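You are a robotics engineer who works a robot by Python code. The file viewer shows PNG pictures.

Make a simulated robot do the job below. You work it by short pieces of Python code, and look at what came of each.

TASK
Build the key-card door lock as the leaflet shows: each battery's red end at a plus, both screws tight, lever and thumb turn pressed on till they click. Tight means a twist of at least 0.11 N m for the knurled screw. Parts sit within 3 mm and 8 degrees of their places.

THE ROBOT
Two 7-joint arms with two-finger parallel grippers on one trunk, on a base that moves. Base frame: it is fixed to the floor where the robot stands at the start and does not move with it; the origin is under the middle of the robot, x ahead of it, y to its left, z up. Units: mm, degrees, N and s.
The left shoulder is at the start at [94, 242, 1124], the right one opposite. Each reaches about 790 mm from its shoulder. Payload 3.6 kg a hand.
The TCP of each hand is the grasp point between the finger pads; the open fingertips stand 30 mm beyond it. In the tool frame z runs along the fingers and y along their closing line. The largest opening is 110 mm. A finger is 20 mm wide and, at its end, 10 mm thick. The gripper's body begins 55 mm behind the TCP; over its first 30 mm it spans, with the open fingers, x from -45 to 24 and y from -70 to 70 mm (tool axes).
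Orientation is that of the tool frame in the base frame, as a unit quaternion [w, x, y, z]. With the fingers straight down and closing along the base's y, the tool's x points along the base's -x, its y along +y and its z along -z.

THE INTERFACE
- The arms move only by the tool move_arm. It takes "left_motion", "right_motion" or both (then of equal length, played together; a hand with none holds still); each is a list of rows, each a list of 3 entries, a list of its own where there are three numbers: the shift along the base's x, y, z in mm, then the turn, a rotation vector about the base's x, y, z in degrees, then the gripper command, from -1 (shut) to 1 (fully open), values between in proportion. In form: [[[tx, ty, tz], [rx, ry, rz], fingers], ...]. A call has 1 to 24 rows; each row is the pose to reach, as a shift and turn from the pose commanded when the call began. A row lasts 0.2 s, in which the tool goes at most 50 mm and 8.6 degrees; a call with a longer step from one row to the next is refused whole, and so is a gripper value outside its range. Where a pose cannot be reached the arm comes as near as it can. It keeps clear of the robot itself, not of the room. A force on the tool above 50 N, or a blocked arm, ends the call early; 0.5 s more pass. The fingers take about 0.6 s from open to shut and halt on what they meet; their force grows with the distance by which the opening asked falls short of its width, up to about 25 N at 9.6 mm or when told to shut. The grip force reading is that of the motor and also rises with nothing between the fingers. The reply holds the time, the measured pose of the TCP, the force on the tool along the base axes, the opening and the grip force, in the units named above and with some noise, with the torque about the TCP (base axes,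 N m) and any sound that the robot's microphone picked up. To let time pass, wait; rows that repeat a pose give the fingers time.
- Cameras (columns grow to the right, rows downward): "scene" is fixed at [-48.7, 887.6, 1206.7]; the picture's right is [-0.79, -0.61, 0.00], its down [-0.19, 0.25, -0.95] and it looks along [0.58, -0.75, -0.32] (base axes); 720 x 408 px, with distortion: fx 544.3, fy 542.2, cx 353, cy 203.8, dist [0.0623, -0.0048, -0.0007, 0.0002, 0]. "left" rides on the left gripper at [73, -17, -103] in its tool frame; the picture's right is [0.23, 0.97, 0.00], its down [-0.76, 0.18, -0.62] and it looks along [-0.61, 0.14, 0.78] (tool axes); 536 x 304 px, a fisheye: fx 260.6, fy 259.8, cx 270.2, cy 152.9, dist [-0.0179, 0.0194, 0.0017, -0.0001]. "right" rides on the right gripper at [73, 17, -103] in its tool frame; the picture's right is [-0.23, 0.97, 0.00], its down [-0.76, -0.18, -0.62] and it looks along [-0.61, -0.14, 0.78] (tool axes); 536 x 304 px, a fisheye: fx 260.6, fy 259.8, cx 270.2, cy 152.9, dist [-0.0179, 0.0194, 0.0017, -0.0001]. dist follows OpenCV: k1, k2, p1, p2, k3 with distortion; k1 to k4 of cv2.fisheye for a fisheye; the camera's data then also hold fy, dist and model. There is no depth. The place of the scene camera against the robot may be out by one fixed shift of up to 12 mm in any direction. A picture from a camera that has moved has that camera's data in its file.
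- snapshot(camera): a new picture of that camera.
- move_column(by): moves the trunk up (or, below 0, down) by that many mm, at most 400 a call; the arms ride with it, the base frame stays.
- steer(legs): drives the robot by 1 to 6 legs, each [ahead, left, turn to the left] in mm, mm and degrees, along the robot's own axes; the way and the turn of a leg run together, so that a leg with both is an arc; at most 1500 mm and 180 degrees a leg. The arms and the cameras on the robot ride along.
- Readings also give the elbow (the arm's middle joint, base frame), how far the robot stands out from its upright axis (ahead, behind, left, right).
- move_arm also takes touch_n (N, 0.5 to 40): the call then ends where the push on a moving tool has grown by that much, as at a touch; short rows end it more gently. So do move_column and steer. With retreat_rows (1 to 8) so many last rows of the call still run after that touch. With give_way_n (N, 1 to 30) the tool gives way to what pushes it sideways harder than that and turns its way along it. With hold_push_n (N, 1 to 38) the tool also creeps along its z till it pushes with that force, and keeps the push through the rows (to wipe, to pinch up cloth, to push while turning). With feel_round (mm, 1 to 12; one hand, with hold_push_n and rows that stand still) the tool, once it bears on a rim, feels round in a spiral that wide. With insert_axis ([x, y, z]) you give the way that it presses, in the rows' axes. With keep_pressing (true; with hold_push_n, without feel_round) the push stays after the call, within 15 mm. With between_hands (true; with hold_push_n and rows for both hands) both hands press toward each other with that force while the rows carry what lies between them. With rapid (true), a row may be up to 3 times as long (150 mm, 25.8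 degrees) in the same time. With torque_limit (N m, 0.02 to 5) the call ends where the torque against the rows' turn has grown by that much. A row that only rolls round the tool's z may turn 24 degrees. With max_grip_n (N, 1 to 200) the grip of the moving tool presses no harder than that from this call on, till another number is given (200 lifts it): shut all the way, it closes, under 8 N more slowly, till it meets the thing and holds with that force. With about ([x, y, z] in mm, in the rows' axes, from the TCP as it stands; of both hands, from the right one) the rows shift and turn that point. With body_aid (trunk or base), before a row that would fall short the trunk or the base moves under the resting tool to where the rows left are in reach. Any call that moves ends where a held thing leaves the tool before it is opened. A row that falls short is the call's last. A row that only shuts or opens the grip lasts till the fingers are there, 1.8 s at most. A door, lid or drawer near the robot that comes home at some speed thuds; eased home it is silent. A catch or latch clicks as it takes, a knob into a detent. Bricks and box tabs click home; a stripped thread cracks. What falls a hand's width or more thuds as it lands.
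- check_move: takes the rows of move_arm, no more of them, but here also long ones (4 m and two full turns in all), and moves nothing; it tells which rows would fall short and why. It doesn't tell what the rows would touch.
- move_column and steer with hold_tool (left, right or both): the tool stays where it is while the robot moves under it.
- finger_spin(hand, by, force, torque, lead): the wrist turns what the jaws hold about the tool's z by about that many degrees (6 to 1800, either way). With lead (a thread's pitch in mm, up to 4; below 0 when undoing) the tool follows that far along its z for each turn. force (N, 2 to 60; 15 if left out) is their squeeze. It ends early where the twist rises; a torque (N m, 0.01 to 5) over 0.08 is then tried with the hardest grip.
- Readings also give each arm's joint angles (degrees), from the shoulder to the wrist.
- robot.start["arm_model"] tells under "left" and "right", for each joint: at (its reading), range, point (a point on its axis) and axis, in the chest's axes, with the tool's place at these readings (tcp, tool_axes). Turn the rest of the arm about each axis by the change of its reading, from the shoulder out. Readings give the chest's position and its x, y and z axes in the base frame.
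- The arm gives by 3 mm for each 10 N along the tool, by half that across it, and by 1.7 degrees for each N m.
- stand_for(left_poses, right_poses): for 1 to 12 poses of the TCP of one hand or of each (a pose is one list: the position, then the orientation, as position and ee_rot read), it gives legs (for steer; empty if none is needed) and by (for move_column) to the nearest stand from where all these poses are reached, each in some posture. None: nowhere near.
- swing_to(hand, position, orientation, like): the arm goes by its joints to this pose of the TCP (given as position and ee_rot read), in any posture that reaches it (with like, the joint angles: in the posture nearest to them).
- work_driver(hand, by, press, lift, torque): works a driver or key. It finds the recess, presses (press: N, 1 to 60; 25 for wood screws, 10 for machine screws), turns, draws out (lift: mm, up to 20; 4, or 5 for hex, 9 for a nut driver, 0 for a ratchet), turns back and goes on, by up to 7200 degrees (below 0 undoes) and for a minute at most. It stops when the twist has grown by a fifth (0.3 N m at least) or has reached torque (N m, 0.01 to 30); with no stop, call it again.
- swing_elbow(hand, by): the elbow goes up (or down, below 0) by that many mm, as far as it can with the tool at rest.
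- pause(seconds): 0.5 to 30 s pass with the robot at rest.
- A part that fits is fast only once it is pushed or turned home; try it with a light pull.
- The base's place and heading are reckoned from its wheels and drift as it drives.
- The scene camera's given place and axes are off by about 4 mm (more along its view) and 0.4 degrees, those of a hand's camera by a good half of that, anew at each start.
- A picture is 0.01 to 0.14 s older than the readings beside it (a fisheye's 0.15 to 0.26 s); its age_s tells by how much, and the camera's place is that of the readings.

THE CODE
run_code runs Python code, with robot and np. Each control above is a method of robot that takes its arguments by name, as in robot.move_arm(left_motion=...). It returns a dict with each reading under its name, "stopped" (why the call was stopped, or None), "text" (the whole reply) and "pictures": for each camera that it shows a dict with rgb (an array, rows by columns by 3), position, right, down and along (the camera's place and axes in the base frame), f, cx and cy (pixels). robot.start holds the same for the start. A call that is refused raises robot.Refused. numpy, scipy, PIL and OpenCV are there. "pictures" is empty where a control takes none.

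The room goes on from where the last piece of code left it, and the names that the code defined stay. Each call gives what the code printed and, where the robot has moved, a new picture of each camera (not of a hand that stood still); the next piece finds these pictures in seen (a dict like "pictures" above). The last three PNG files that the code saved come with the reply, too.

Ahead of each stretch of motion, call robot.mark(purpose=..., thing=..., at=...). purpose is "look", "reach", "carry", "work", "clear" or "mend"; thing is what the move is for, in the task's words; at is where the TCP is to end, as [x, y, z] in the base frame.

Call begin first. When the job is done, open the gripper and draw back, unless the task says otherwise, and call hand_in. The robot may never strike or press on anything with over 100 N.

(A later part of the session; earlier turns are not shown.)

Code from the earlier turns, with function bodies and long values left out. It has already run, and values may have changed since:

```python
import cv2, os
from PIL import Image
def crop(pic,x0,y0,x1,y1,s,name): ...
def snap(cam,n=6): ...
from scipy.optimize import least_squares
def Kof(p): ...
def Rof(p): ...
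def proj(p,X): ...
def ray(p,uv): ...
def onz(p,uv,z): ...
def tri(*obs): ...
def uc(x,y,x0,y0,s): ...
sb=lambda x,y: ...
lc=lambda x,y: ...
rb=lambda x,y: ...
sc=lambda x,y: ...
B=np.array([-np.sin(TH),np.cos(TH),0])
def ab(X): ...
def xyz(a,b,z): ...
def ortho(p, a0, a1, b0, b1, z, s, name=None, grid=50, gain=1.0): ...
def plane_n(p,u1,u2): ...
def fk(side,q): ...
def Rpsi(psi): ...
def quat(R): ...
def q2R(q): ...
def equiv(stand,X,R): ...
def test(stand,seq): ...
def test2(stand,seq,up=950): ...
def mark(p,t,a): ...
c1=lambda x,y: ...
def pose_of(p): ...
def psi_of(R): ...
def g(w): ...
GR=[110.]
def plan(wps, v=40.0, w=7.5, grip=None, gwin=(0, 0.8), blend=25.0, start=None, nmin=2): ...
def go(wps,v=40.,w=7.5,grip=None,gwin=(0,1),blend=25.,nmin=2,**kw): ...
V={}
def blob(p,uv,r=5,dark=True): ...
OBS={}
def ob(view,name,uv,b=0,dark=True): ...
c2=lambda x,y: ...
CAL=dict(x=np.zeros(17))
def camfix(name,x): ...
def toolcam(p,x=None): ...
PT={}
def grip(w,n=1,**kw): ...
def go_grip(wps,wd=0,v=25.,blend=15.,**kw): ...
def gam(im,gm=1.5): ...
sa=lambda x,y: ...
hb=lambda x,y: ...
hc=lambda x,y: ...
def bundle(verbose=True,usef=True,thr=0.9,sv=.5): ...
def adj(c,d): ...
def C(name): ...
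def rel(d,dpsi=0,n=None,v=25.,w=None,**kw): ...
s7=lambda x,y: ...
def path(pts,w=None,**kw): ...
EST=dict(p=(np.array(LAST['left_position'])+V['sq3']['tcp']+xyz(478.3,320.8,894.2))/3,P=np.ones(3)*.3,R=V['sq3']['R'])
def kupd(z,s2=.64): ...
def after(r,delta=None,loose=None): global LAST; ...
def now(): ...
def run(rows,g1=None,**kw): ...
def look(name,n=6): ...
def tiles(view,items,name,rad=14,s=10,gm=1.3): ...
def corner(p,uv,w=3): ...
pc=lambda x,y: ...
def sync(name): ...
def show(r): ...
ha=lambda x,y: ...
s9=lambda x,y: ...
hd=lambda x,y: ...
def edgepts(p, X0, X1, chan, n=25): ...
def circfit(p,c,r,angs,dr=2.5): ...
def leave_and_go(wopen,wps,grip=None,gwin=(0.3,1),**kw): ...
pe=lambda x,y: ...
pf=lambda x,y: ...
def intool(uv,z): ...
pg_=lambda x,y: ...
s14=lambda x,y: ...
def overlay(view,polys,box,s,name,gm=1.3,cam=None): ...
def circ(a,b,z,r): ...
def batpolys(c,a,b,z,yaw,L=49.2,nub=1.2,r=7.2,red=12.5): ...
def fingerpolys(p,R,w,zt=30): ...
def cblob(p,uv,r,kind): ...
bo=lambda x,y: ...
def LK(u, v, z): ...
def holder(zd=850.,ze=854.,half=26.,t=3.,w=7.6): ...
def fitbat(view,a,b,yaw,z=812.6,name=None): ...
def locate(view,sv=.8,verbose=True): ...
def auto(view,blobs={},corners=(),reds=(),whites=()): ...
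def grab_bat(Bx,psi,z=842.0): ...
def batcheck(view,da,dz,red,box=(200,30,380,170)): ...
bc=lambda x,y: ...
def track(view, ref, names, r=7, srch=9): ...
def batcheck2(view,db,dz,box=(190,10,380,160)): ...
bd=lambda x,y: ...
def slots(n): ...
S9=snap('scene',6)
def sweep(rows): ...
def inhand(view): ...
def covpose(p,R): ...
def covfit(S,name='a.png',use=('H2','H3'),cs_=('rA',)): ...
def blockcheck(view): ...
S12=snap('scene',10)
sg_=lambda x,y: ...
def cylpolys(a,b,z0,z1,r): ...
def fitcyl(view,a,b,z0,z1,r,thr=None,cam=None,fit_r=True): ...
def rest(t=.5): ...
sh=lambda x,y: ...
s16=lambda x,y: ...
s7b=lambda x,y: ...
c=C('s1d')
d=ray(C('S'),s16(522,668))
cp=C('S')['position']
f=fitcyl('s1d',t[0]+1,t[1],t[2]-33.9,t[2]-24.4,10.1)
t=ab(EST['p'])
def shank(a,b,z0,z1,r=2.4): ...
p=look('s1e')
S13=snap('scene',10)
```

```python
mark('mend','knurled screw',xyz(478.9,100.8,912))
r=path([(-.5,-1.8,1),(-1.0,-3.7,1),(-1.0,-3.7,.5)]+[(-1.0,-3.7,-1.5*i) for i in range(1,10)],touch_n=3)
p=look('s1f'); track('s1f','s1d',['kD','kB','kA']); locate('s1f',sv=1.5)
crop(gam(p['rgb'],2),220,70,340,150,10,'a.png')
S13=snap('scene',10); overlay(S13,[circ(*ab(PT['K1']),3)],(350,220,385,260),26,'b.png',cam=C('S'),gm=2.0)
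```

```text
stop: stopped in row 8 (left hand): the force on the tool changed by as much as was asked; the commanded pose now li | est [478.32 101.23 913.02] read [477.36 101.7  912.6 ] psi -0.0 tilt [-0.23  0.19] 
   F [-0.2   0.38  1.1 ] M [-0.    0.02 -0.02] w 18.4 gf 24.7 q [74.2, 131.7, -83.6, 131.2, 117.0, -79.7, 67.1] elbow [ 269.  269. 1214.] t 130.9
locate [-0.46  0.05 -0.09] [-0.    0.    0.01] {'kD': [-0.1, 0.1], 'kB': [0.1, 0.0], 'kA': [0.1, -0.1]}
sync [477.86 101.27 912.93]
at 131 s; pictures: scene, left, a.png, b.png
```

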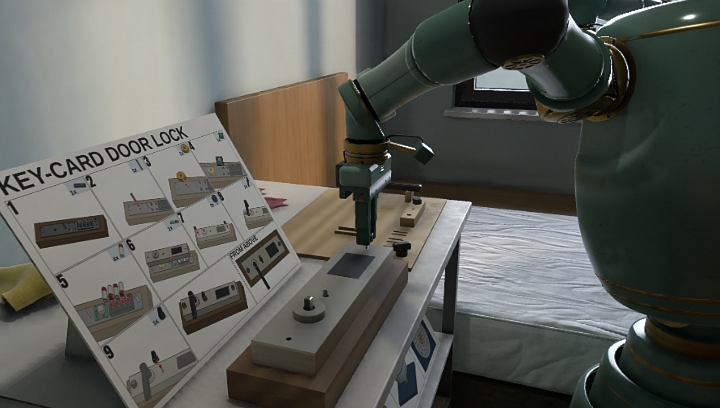

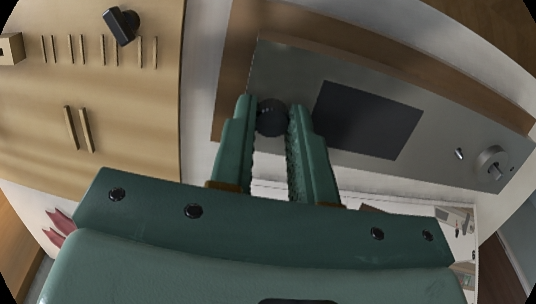

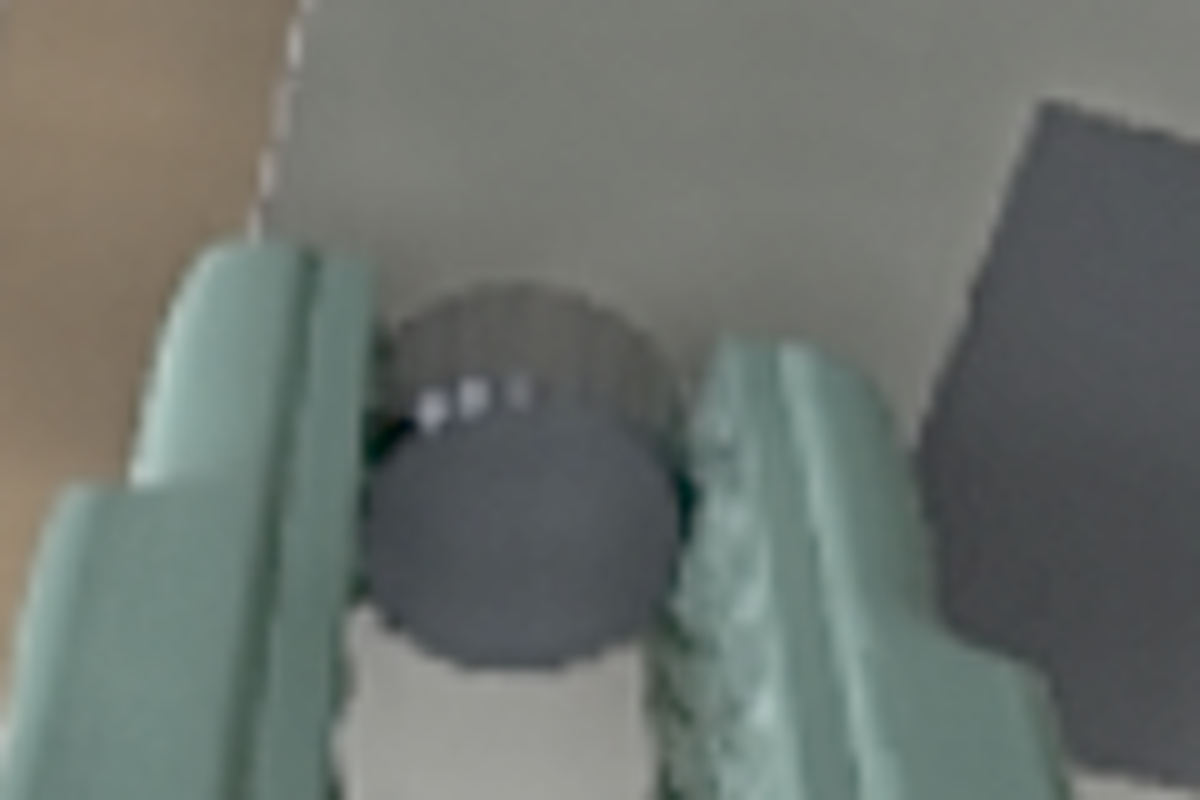

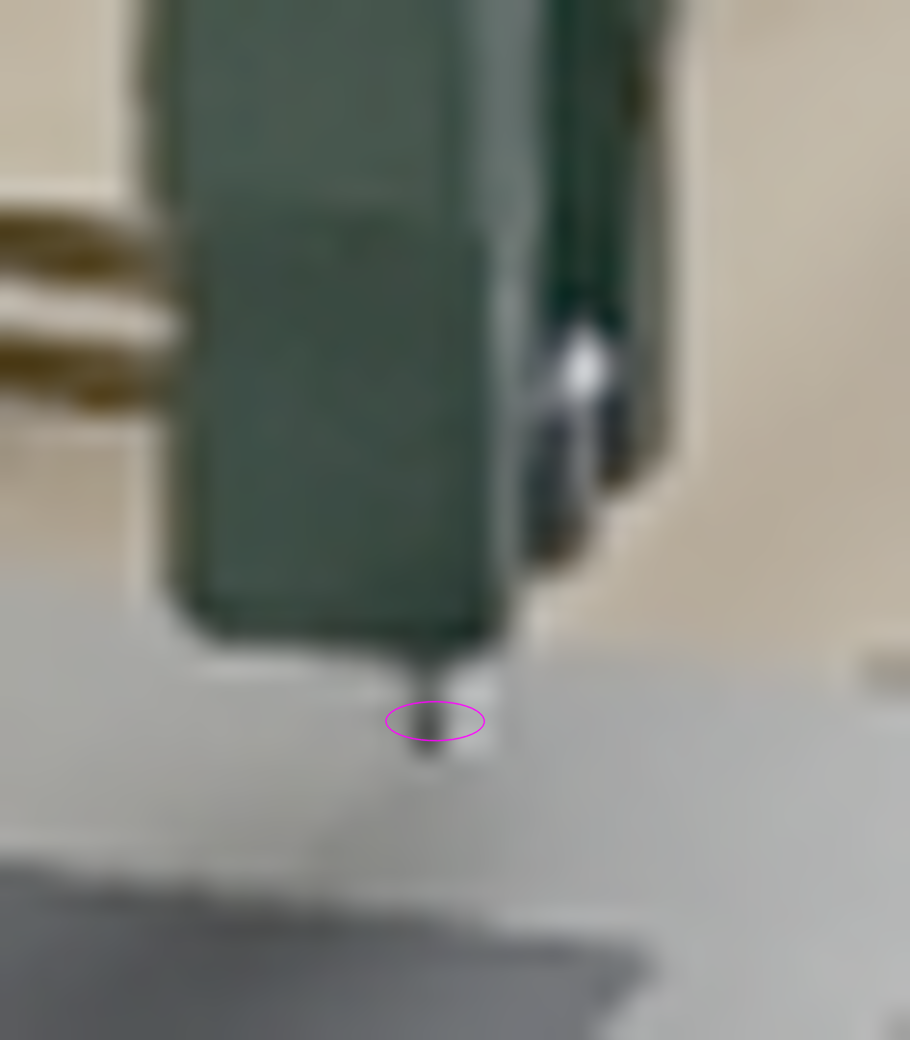

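```python
print([(n,corner(S13,tuple(OBS[('S',n)]),2)-OBS[('S',n)]) for n in ('kA','kB','kC','kD')],blob(S13,OBS[('S','K3')],5)-OBS[('S','K3')])
mark('work','knurled screw',xyz(479,100.8,911))
r=path([(.5,-.2,0.3),(1.0,-.4,0.2)]+[(1.0,-.4,-1.2*i) for i in range(1,9)],touch_n=4)
p=look('s1g'); track('s1g','s1d',['kD','kB','kA']); locate('s1g',sv=1.5)
S13=snap('scene',10); overlay(S13,[circ(*ab(PT['K1']),3)],(350,220,385,260),20,'b.png',cam=C('S'),gm=2.0)
print([(n,corner(S13,tuple(OBS[('S',n)]),2)-OBS[('S',n)]) for n in ('kA','kB','kC','kD')],blob(S13,OBS[('S','K3')],5)-OBS[('S','K3')])
```

```text
[('kA', array([0.  , 0.29])), ('kB', array([-0.02,  0.16])), ('kC', array([-0.05,  0.3 ])), ('kD', array([-0.29,  0.38]))] [-0.1   0.26]
stop: stopped in row 10 (left hand): the force on the tool changed by as much as was asked; the commanded pose now l | est [478.97 100.57 902.87] read [478.82  99.68 902.5 ] psi -0.0 tilt [-0.27  0.18] 
   F [-0.39 -2.92 -1.6 ] M [-0.01 -0.01  0.  ] w 18.4 gf 24.6 q [74.1, 130.6, -85.3, 130.8, 115.0, -77.9, 67.1] elbow [ 276.  266. 1211.] t 133.6
locate [ 0.45 -0.38 -0.08] [-0.   -0.   -0.01] {'kD': [0.0, -0.0], 'kB': [0.1, 0.1], 'kA': [-0.2, -0.0]}
sync [479.41 100.19 902.79]
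[('kA', array([-0.07,  0.34])), ('kB', array([-0.01,  0.21])), ('kC', array([0.03, 0.21])), ('kD', array([-0.48,  0.51]))] [-0.15  0.41]
at 134 s; pictures: scene, left, b.png
```

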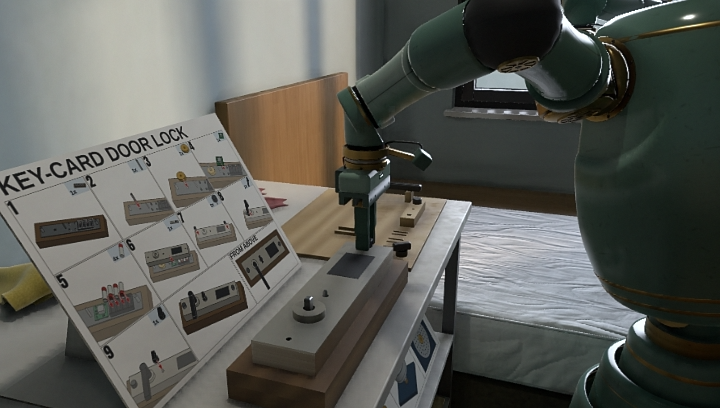

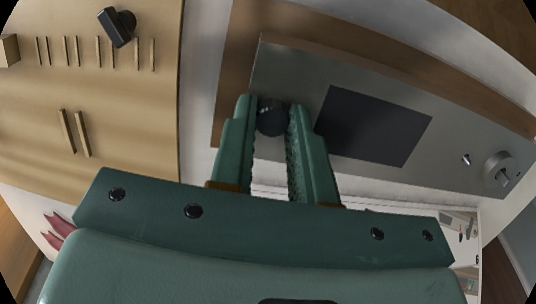

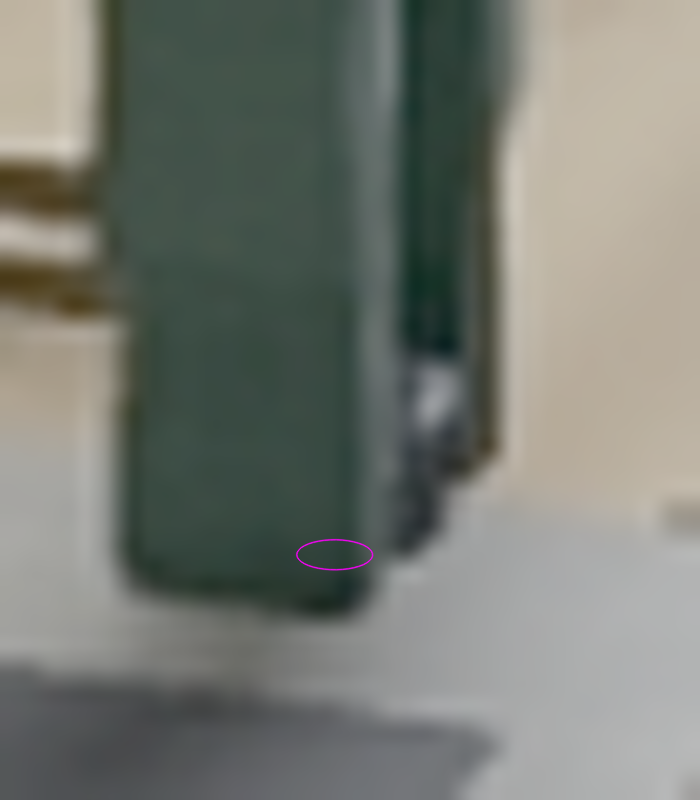

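```python
mark('work','knurled screw',xyz(479,100.6,902))
r=robot.finger_spin(hand='left',by=1620,force=15,torque=0.18,lead=0.35)
after(r,None,[2,2,9]); GR[0]=r['left_grip_width']; print(r['text'][-700:])
p=look('s1h'); crop(gam(p['rgb'],2),200,50,360,170,8,'a.png')
S13=snap('scene',10); overlay(S13,cylpolys(478.3,101.2,868.4,878,10),(345,215,395,260),20,'b.png',cam=C('S'),gm=2.0)
```

```text
stop:  | est [470.19 101.8  901.17] read [469.19 102.38 901.1 ] psi 100.0 tilt [ 0.2 -0.4] 
   F [0.32 0.01 0.9 ] M [0.02 0.02 0.  ] w 30.0 gf 0.1 q [124.6, 136.1, -104.4, 132.6, 124.5, -127.2, -172.5] elbow [ 242.  272. 1038.] t 195.7
    left_mean force : [0.68, 1.2, 0.71]
    fingers rolled : 1520.0
    strokes : 9
24.5, -127.2, -172.5]
left_elbow: [150.0, 331.8, 1038.1]
right_position: [306.1, -317.5, 1058.8]
right_ee_rot: [-0.001, 0.238, 0.971, 0.0]
right_contact_force: [-0.1, -0.4, 0.4]
right_mean force: [-0.19, 0.2, -0.01]
right_moment: [0.01, 0.04, 0.02]
right_grip_width: 109.8
right_grasp_force: 0.0
right_joint angles: [115.7, 17.6, -77.9, 119.0, -111.6, 120.5, -117.1]
right_elbow: [210.9, -588.7, 1200.5]
trunk travel left (down, up): [-240.0, 523.0]
robot x, y, heading: [8.8, -137.0, -27.5]
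stands out: [457.0, 321.0, 579.0, 371.0]
chest position: [74.7, -168.7, 1126.0]
chest axes: [[0.8679, -0.4517, -0.2068], [0.4617, 0.8871, -0.0002], [0.1835, -0.0953, 0.9784]]
fingers rolled: 1520.0
strokes: 9
at 196 s; pictures: scene, left, a.png, b.png
```

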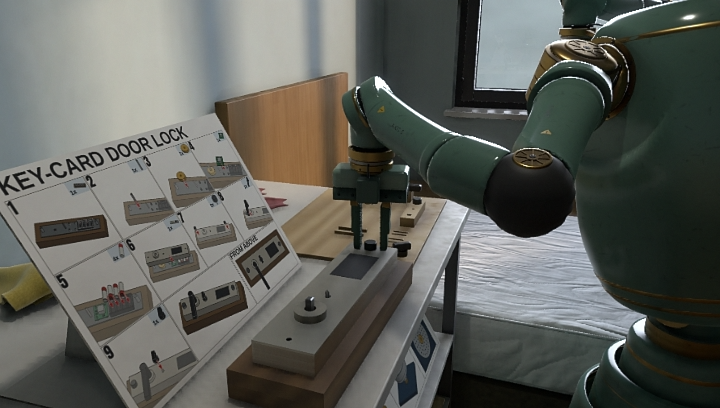

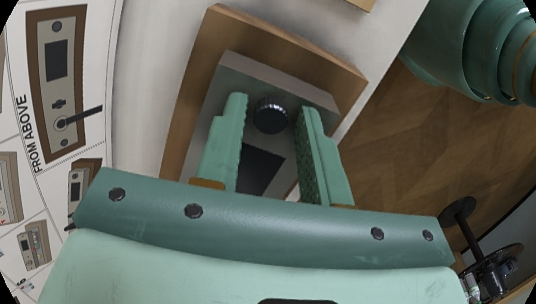

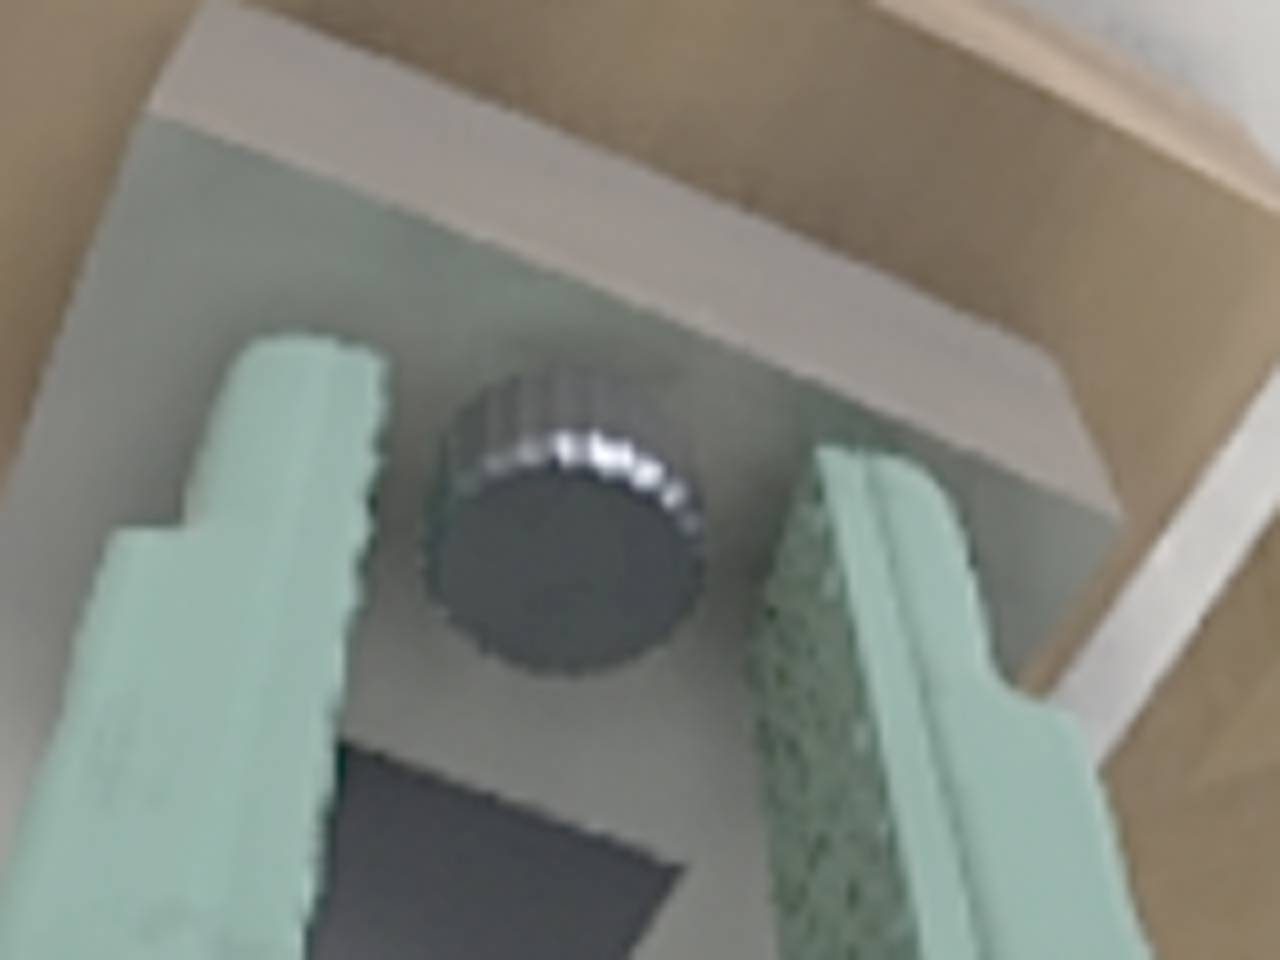

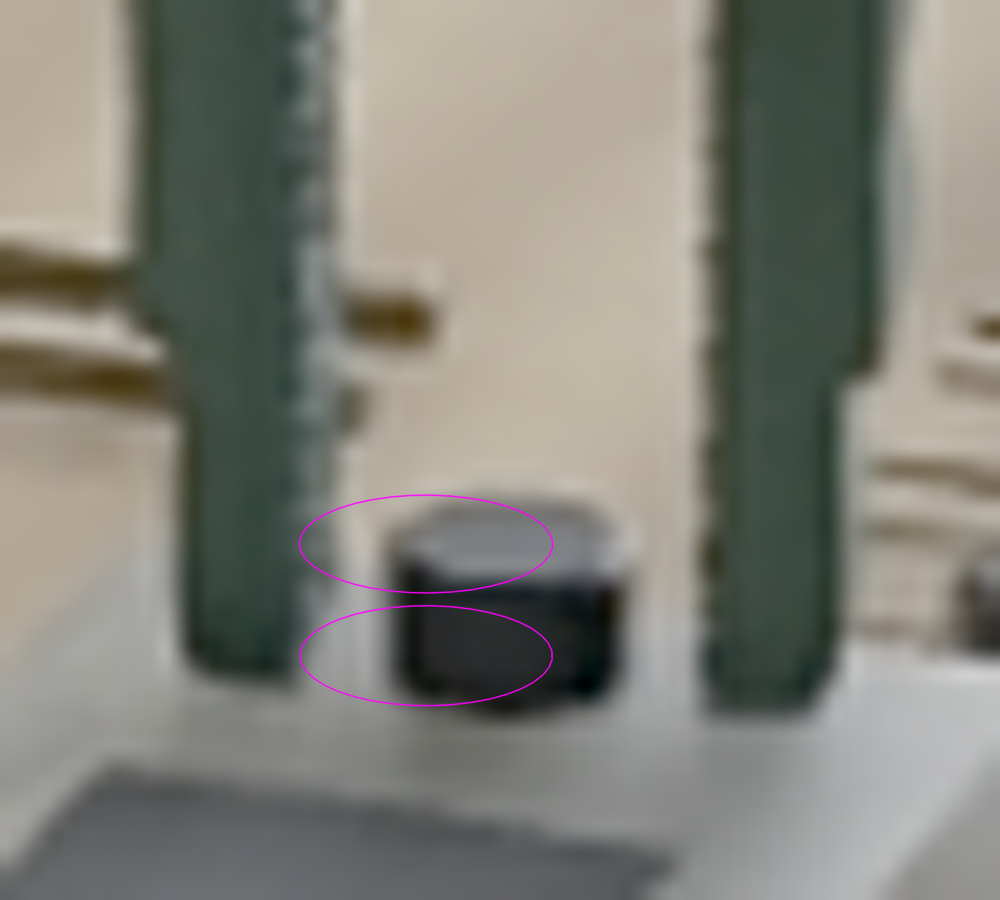

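```python
print(r['text'][:420]); print(r['stopped'],[k for k in r if k not in robot.start])
a=gam(S12['rgb'])[225:408,215:425];b=gam(S13['rgb'])[225:408,215:425]
Image.fromarray(cv2.resize(np.hstack([a,b]),None,fx=3.8,fy=3.8,interpolation=cv2.INTER_CUBIC)).save('a.png')
cs=C('S')
print('K3',ab(onz(cs,blob(S13,OBS[('S','K3')],5),PT['K3'][2])-PT['K3']))
ortho(C('s1h'),400,550,55,185,868.5,8,'b.png',grid=10,gain=1.6)
t=ab(EST['p'])
for zb in (868.4,869.4,870.4): print(zb,fitcyl('s1h',470.5,102,zb,zb+9.5,10.1))
```

```text
clock: 195.7
left_position: [417.1, 238.0, 901.1]
left_ee_rot: [0.001, 0.854, -0.52, 0.003]
left_contact_force: [0.3, 0.1, 0.9]
left_mean force: [0.68, 1.2, 0.71]
left_moment: [0.01, 0.02, 0.0]
left_grip_width: 30.0
left_grasp_force: 0.1
left_joint angles: [124.6, 136.1, -104.4, 132.6, 124.5, -127.2, -172.5]
left_elbow: [150.0, 331.8, 1038.1]
right_position: [306.1, -317.5, 1058.8]
right_ee_rot: [-0.001, 0.238, 0.971
None ['left_mean force', 'right_mean force', 'fingers rolled', 'strokes']
K3 [-0.77  1.49  0.  ]
868.4 [469.02 103.07   7.41]
869.4 [469.31 102.5    7.34]
870.4 [469.54 101.94   7.26]
at 196 s; pictures: a.png, b.png
```

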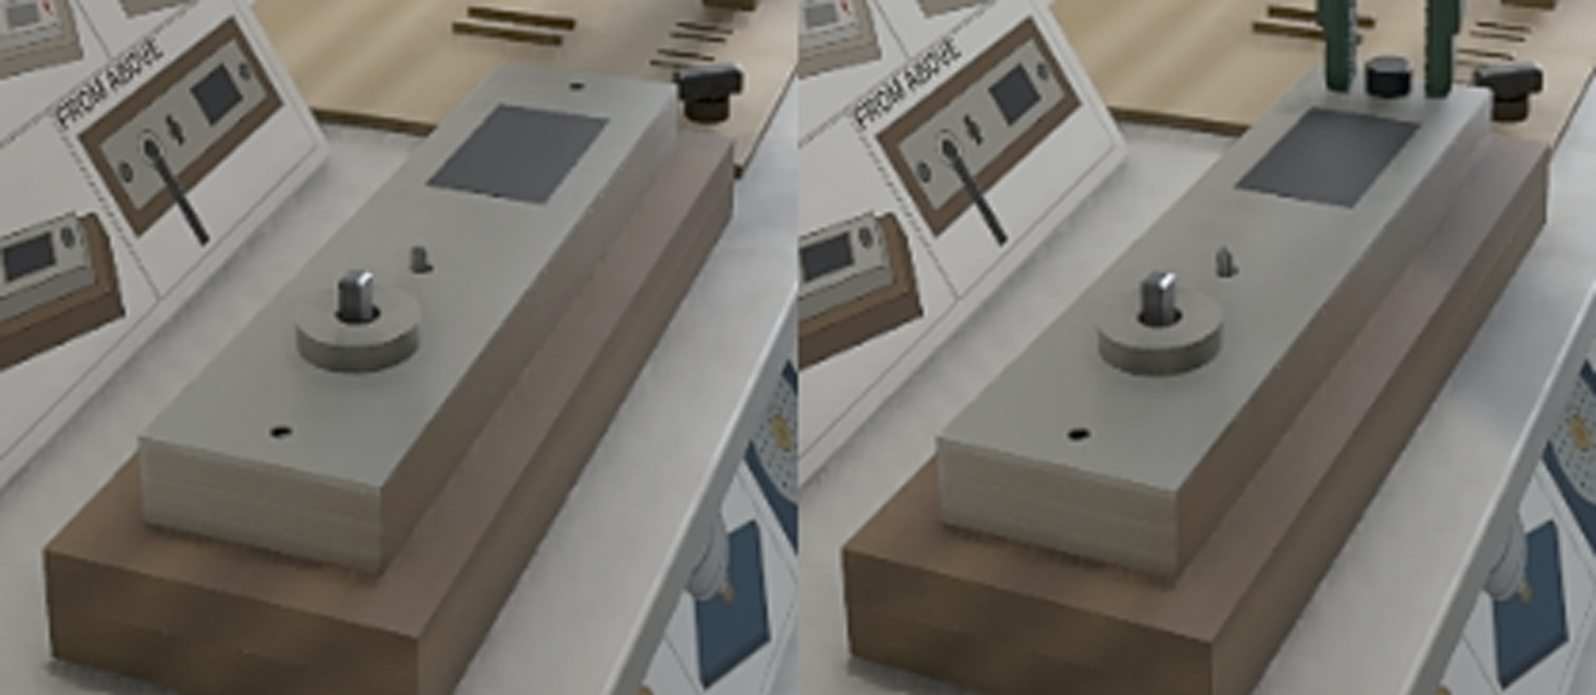

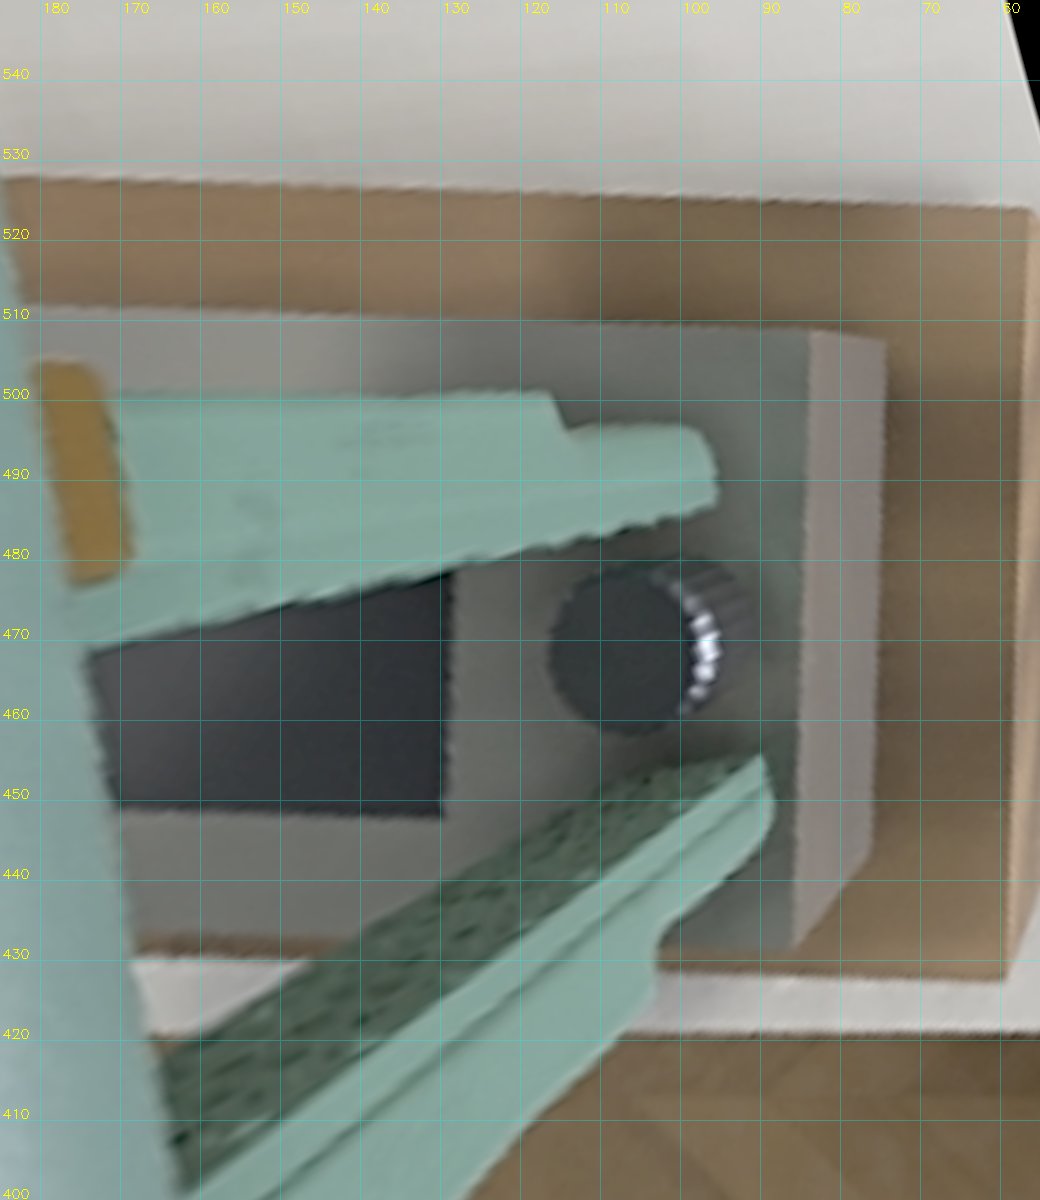

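```python
def roll(deg,w,step=18.,dz=0.,d=(0,0),**kw):
    n=int(np.ceil(abs(deg)/step)); ax=-EST['R'][:,2]
    return [[[float(x) for x in xyz(d[0],d[1],dz)*(i+1)/n],[float(x) for x in ax*deg*(i+1)/n],g(w)] for i in range(n)]
rows=roll(260,38,step=15)
print(robot.check_move(left_motion=rows)['text'])
mark('work','knurled screw',xyz(470.5,101.5,901.2))
r=run(rows)
rest(); p=look('s1i')
ortho(C('s1i'),400,550,55,230,868.5,7,'b.png',grid=10,gain=1.6)
crop(gam(p['rgb'],2),200,50,360,170,8,'a.png')
```

```text
every row is in reach
stop:  | est [470.18 101.9  901.77] read [469.44 102.19 901.5 ] psi -0.1 tilt [ 0.11 -0.13] 
   F [ 0.76 -0.24 -0.4 ] M [ 0.02 -0.05 -0.01] w 37.8 gf 0.1 q [79.2, 132.2, -88.0, 132.7, 114.3, -81.1, 68.5] elbow [ 261.  274. 1195.] t 199.8
stop:  | est [470.69 102.58 901.79] read [470.75 103.36 901.9 ] psi -0.1 tilt [-0.01 -0.16] 
   F [ 0.29 -0.09 -0.8 ] M [-0.01  0.03  0.04] w 37.8 gf 0.0 q [79.2, 132.3, -88.1, 132.5, 114.4, -81.1, 68.2] elbow [ 257.  275. 1198.] t 200.3
    left_mean force : [-0.08, -0.31, -0.29]
at 200 s; pictures: scene, left, b.png, a.png
```

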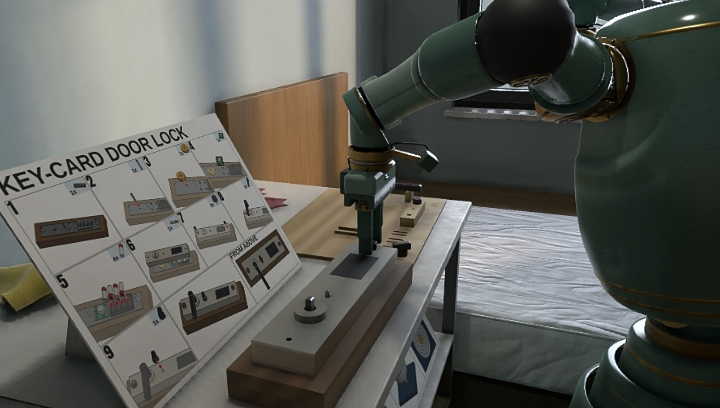

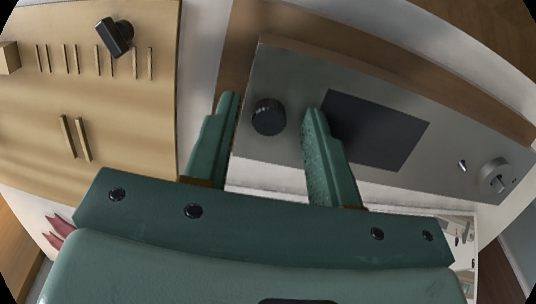

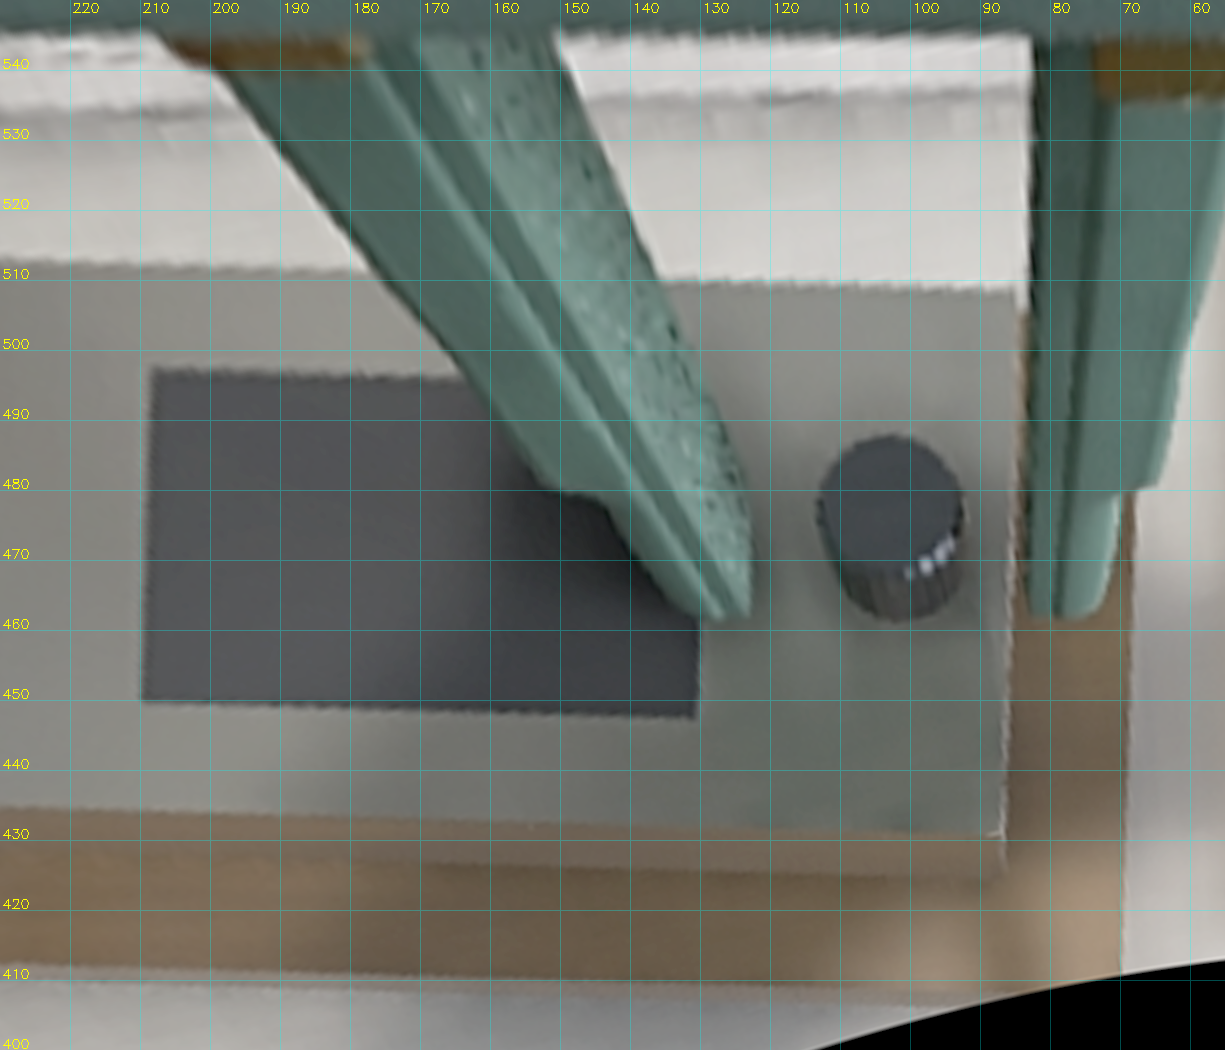

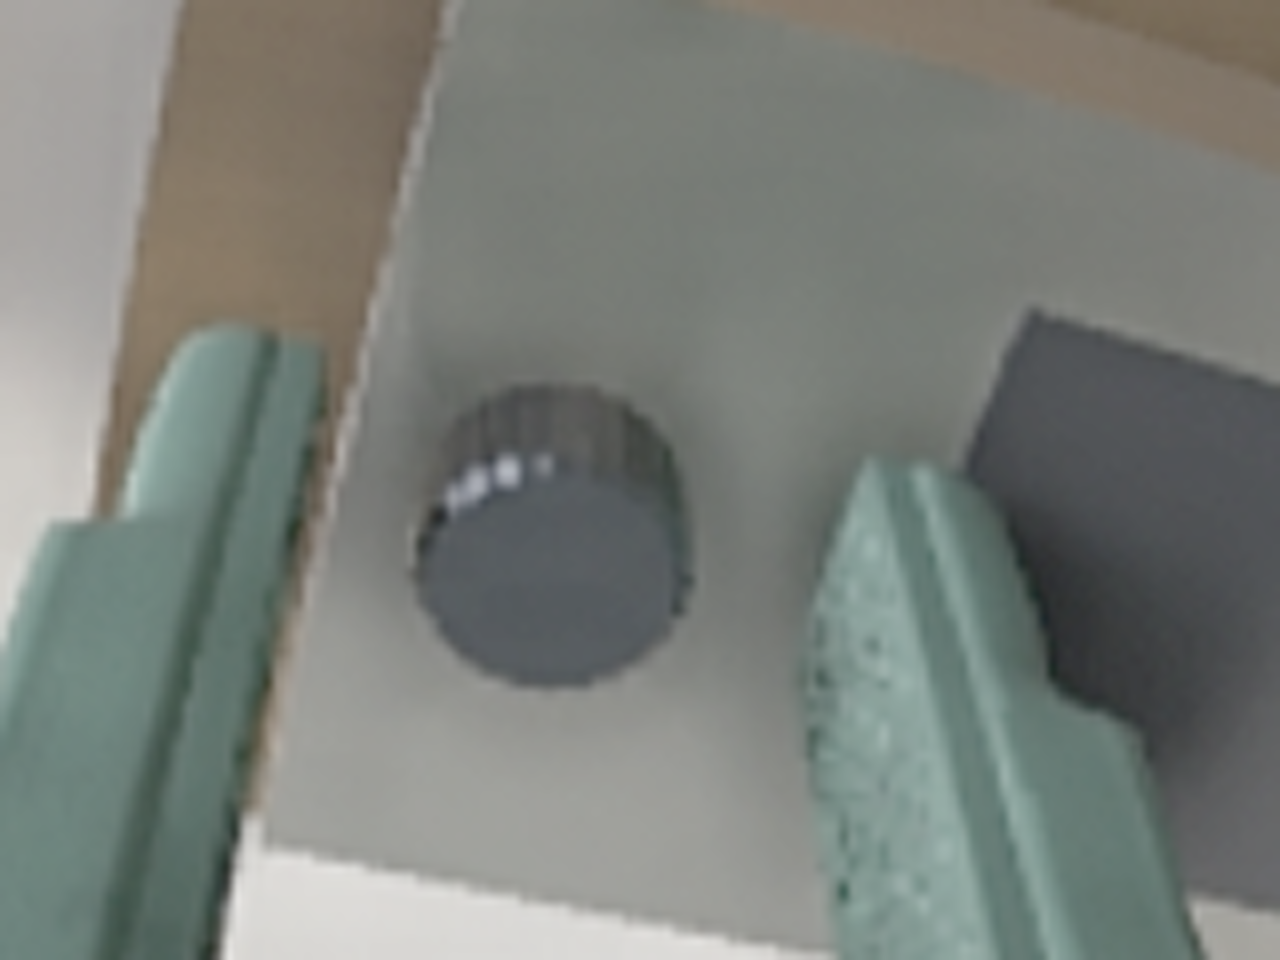

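```python
si=lambda x,y:uc(x,y,200,50,8)
def topcentre(view,uvs,z):
    Q=ab(onz(C(view),uvs,z))[:,:2]; s=least_squares(lambda x:np.linalg.norm(Q-x[:2],axis=1)-x[2],np.r_[Q.mean(0),10]); return proj(C(view),xyz(s.x[0],s.x[1],z))[0],s.x[2]
V['S13']=dict(S13); 
F={'s1h':dict(kD=corner(V['s1h'],si(685,866)),cN=si(1125,518),cF=si(145,107),top=si(566,563)),
   's1i':dict(kD=corner(V['s1i'],si(1031,308)),cF=si(262,847),top=si(553,573),kB=corner(V['s1i'],(430,123)),kA=corner(V['s1i'],(398,171)))}
F['s1i']['cN']=proj(C('s1i'),xyz(431,86.9,868.5))[0]
cs=C('S'); FS=dict(kD=uc(682,856,345,215,20),top=uc(513,540,345,215,20),kA=corner(S13,uc(1232-798,187,215,225,3.8),2),kB=corner(S13,uc(1354-798,208,215,225,3.8),2))
names=['kD','cN','cF','top','kA','kB']
def f(z):
    X=dict(zip(names,z[6:].reshape(-1,3))); o=[z[:6]/.6]
    for i,v in enumerate(F):
        c=adj(camfix(v,CAL['x']),np.r_[z[3*i:3*i+3],0,0,0]); o+=[(proj(c,X[n])[0]-u)/.4 for n,u in F[v].items()]
    o+=[(proj(cs,X[n])[0]-u)/.4 for n,u in FS.items()]
    return np.concatenate(o)
s=least_squares(f,np.r_[np.zeros(6),np.ravel([onz(C('s1i'),F['s1i'][n],869) for n in names])])
print(ab(s.x[:3]),ab(s.x[3:6]))
for n,X in zip(names,s.x[6:].reshape(-1,3)): print(n,ab(X))
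for n in ('hNL','hFL','s1','s2'): print(n,ab(PT[n]))
a=gam(S9['rgb'],1.8)[196:218,402:430]; b=gam(S13['rgb'],1.8)[234:256,357:385]
Image.fromarray(cv2.resize(np.hstack([a,b]),None,fx=26,fy=26,interpolation=cv2.INTER_CUBIC)).save('a.png')
```

```text
[0.28 0.55 0.17] [ 0.19 -0.5   0.03]
kD [447.61 130.45 867.93]
cN [431.34  86.4  867.96]
cF [509.14  84.41 868.13]
top [471.07 101.05 878.89]
kA [497.72 207.74 868.41]
kB [450.17 209.98 867.88]
hNL [ 464.07 -164.97  824.77]
hFL [ 494.   -164.14  825.12]
s1 [ 481.7  -225.09  833.33]
s2 [ 482.71 -265.84  833.65]
at 200 s; pictures: a.png
```

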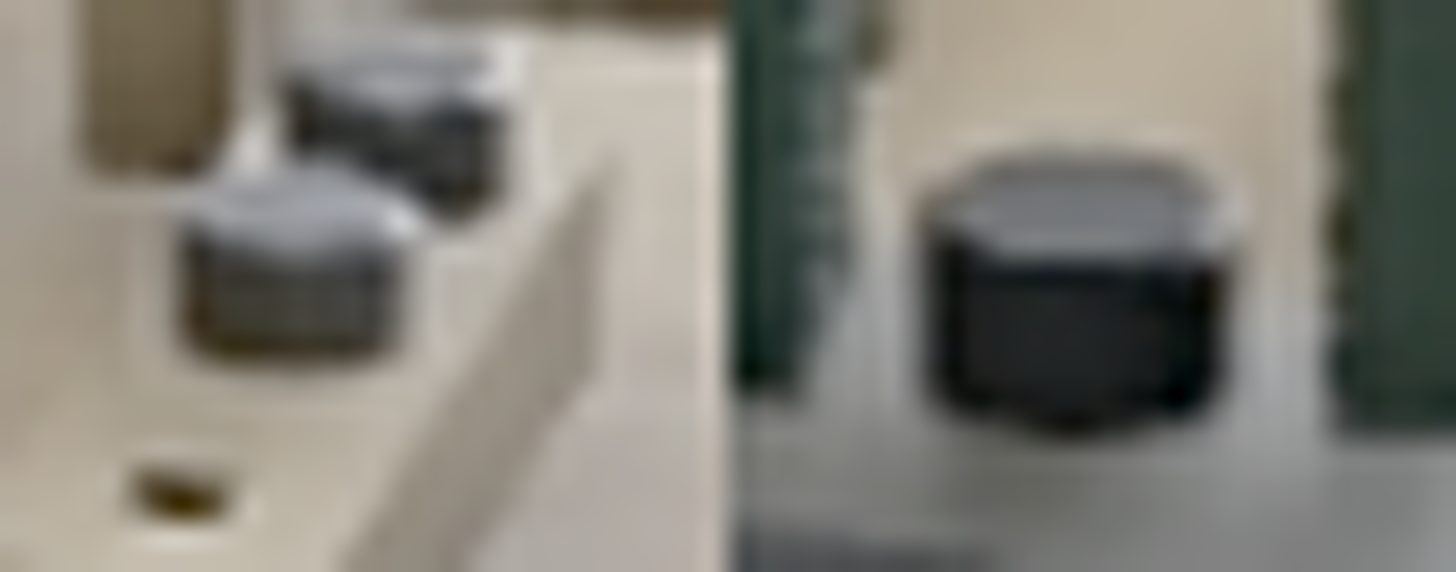

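```python
def stroke(deg=160,step=12.,tq=.16,d=(0,0),dz=0.,gn=15):
    pre=[float(x) for x in xyz(d[0],d[1],0)]
    r=run([[pre,[0,0,0],g(26)]]*(1 if GR[0]>30 or np.abs(d).max()>0 else 0)+[[pre,[0,0,0],-1]],max_grip_n=gn)
    p0=psi_of(EST['R'])
    r=run(roll(-deg,0,step=step,dz=dz),torque_limit=tq)
    print('turned',(p0-psi_of(EST['R']))%360); return r
mark('work','knurled screw',xyz(470.9,101.3,901.6))
r=stroke(d=(.2,-1.3),dz=-.3)
S14=snap('scene',6); print('K',corner(S14,tuple(FS['kD']),2)-corner(S13,tuple(FS['kD']),2))
p=look('s1j'); crop(gam(p['rgb'],2),200,50,360,170,7,'a.png')
```

```text
stop:  | est [470.55 100.92 901.68] read [470.07 100.85 902.  ] psi -0.1 tilt [-0.13 -0.47] 
   F [-0.15 -0.48 -0.3 ] M [ 0.08  0.06 -0.04] w 18.8 gf 14.2 q [79.2, 132.3, -88.0, 132.5, 114.7, -80.9, 68.1] elbow [ 259.  273. 1197.] t 201.5
stop:  | est [470.45 100.62 901.57] read [470.1  100.62 901.5 ] psi -160.1 tilt [-0.49 -0.53] 
   F [ 3.39 -0.54  1.4 ] M [ 0.09 -0.02  0.1 ] w 18.9 gf 14.1 q [105.6, 133.0, -97.8, 132.2, 119.2, -106.4, -82.0] elbow [ 247.  284. 1108.] t 206.0
turned 160.0172630919271
K [-0.23  0.09]
at 206 s; pictures: scene, left, a.png
```

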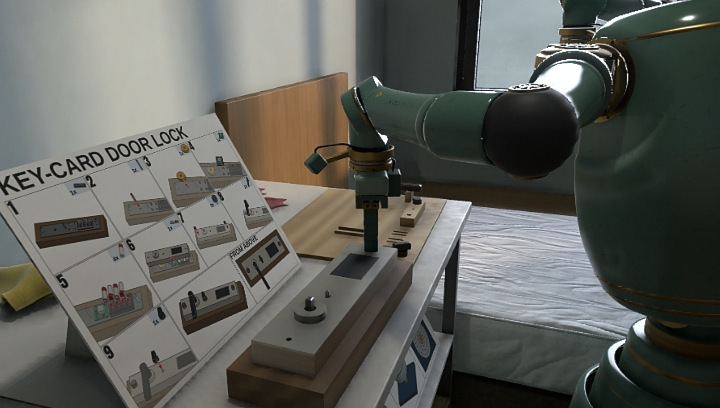

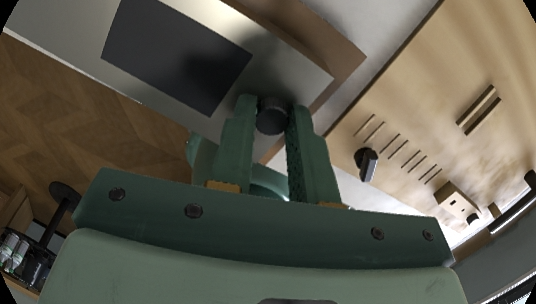

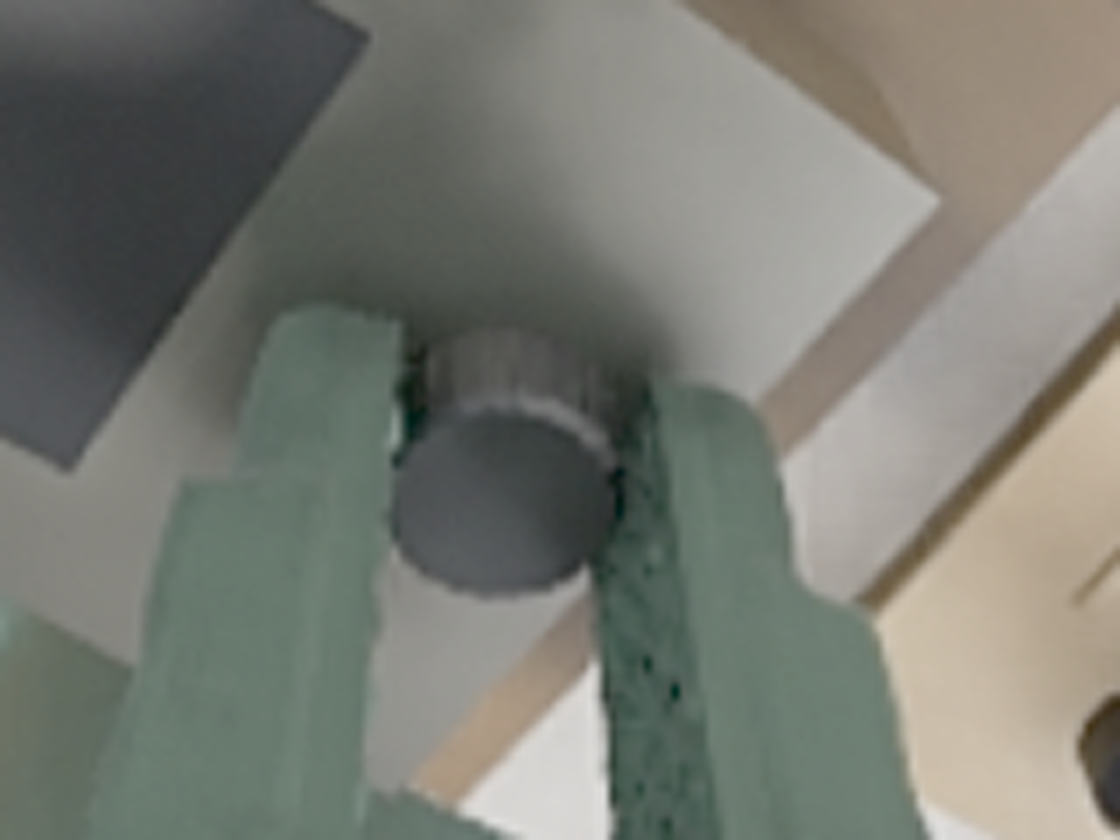

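```python
r=run([[[0,0,0],[0,0,0],-1]]+roll(-48,0,step=4.),torque_limit=.08,max_grip_n=200)
S14=snap('scene',6); print('K',corner(S14,tuple(FS['kD']),2)-corner(S13,tuple(FS['kD']),2))
r=rest()
```

```text
stop: stopped in row 3 (left hand): the torque grew by the amount asked; the commanded pose is now the measured one | est [471.4  100.7  902.18] read [471.52 100.81 902.  ] psi -161.9 tilt [-0.49 -0.82] 
   F [-0.86  0.27  2.  ] M [-0.04  0.   -0.07] w 18.4 gf 24.5 q [105.3, 133.0, -97.8, 131.9, 119.2, -105.7, -84.5] elbow [ 244.  284. 1108.] t 206.9
K [-0.23  0.03]
stop:  | est [471.73 100.75 902.17] read [471.52 100.81 902.  ] psi -161.8 tilt [-0.49 -0.81] 
   F [-0.58  0.5   1.3 ] M [0.05 0.04 0.01] w 18.4 gf 25.0 q [105.3, 133.0, -97.8, 131.9, 119.1, -105.7, -84.4] elbow [ 244.  284. 1108.] t 207.5
    left_mean force : [-0.58, -0.21, 0.98]
at 207 s; pictures: scene
```

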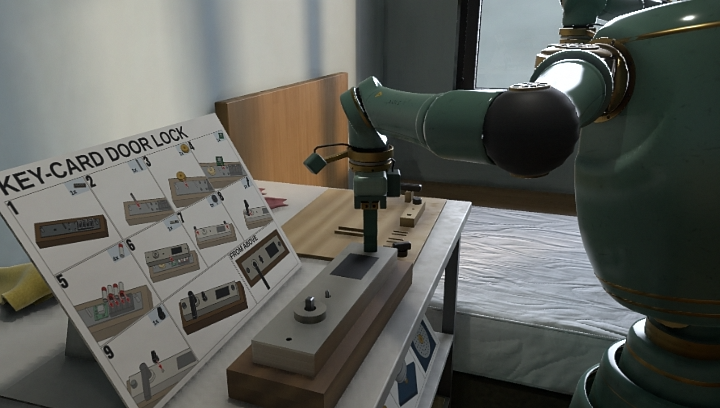

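```python
rows=roll(-24,0,step=4.)
r=run(rows,torque_limit=.25)
S14=snap('scene',6); print('K',corner(S14,tuple(FS['kD']),2)-corner(S13,tuple(FS['kD']),2))
r=rest()
p=look('s1k'); 
Image.fromarray(cv2.resize(np.hstack([gam(V[v]['rgb'],2)[85:145,240:305] for v in('s1j','s1k')]),None,fx=12,fy=12,interpolation=cv2.INTER_CUBIC)).save('a.png')
```

```text
stop:  | est [471.84 100.88 902.44] read [471.39 101.06 902.2 ] psi -185.7 tilt [-0.35 -0.99] 
   F [ 0.31 -1.35  0.6 ] M [ 0.08 -0.02  0.13] w 18.4 gf 25.0 q [110.3, 133.7, -99.7, 131.9, 120.2, -110.7, -106.3] elbow [ 244.  283. 1089.] t 209.5
K [-0.24  0.  ]
stop:  | est [471.98 101.31 902.38] read [471.49 101.03 902.2 ] psi -185.9 tilt [-0.5  -1.02] 
   F [ 0.68 -2.52  0.4 ] M [-0.03 -0.01  0.1 ] w 18.4 gf 24.5 q [110.3, 133.6, -99.7, 131.8, 120.3, -110.7, -106.5] elbow [ 244.  282. 1092.] t 210.0
    left_mean force : [0.79, -2.7, 0.06]
at 210 s; pictures: scene, left, a.png
```

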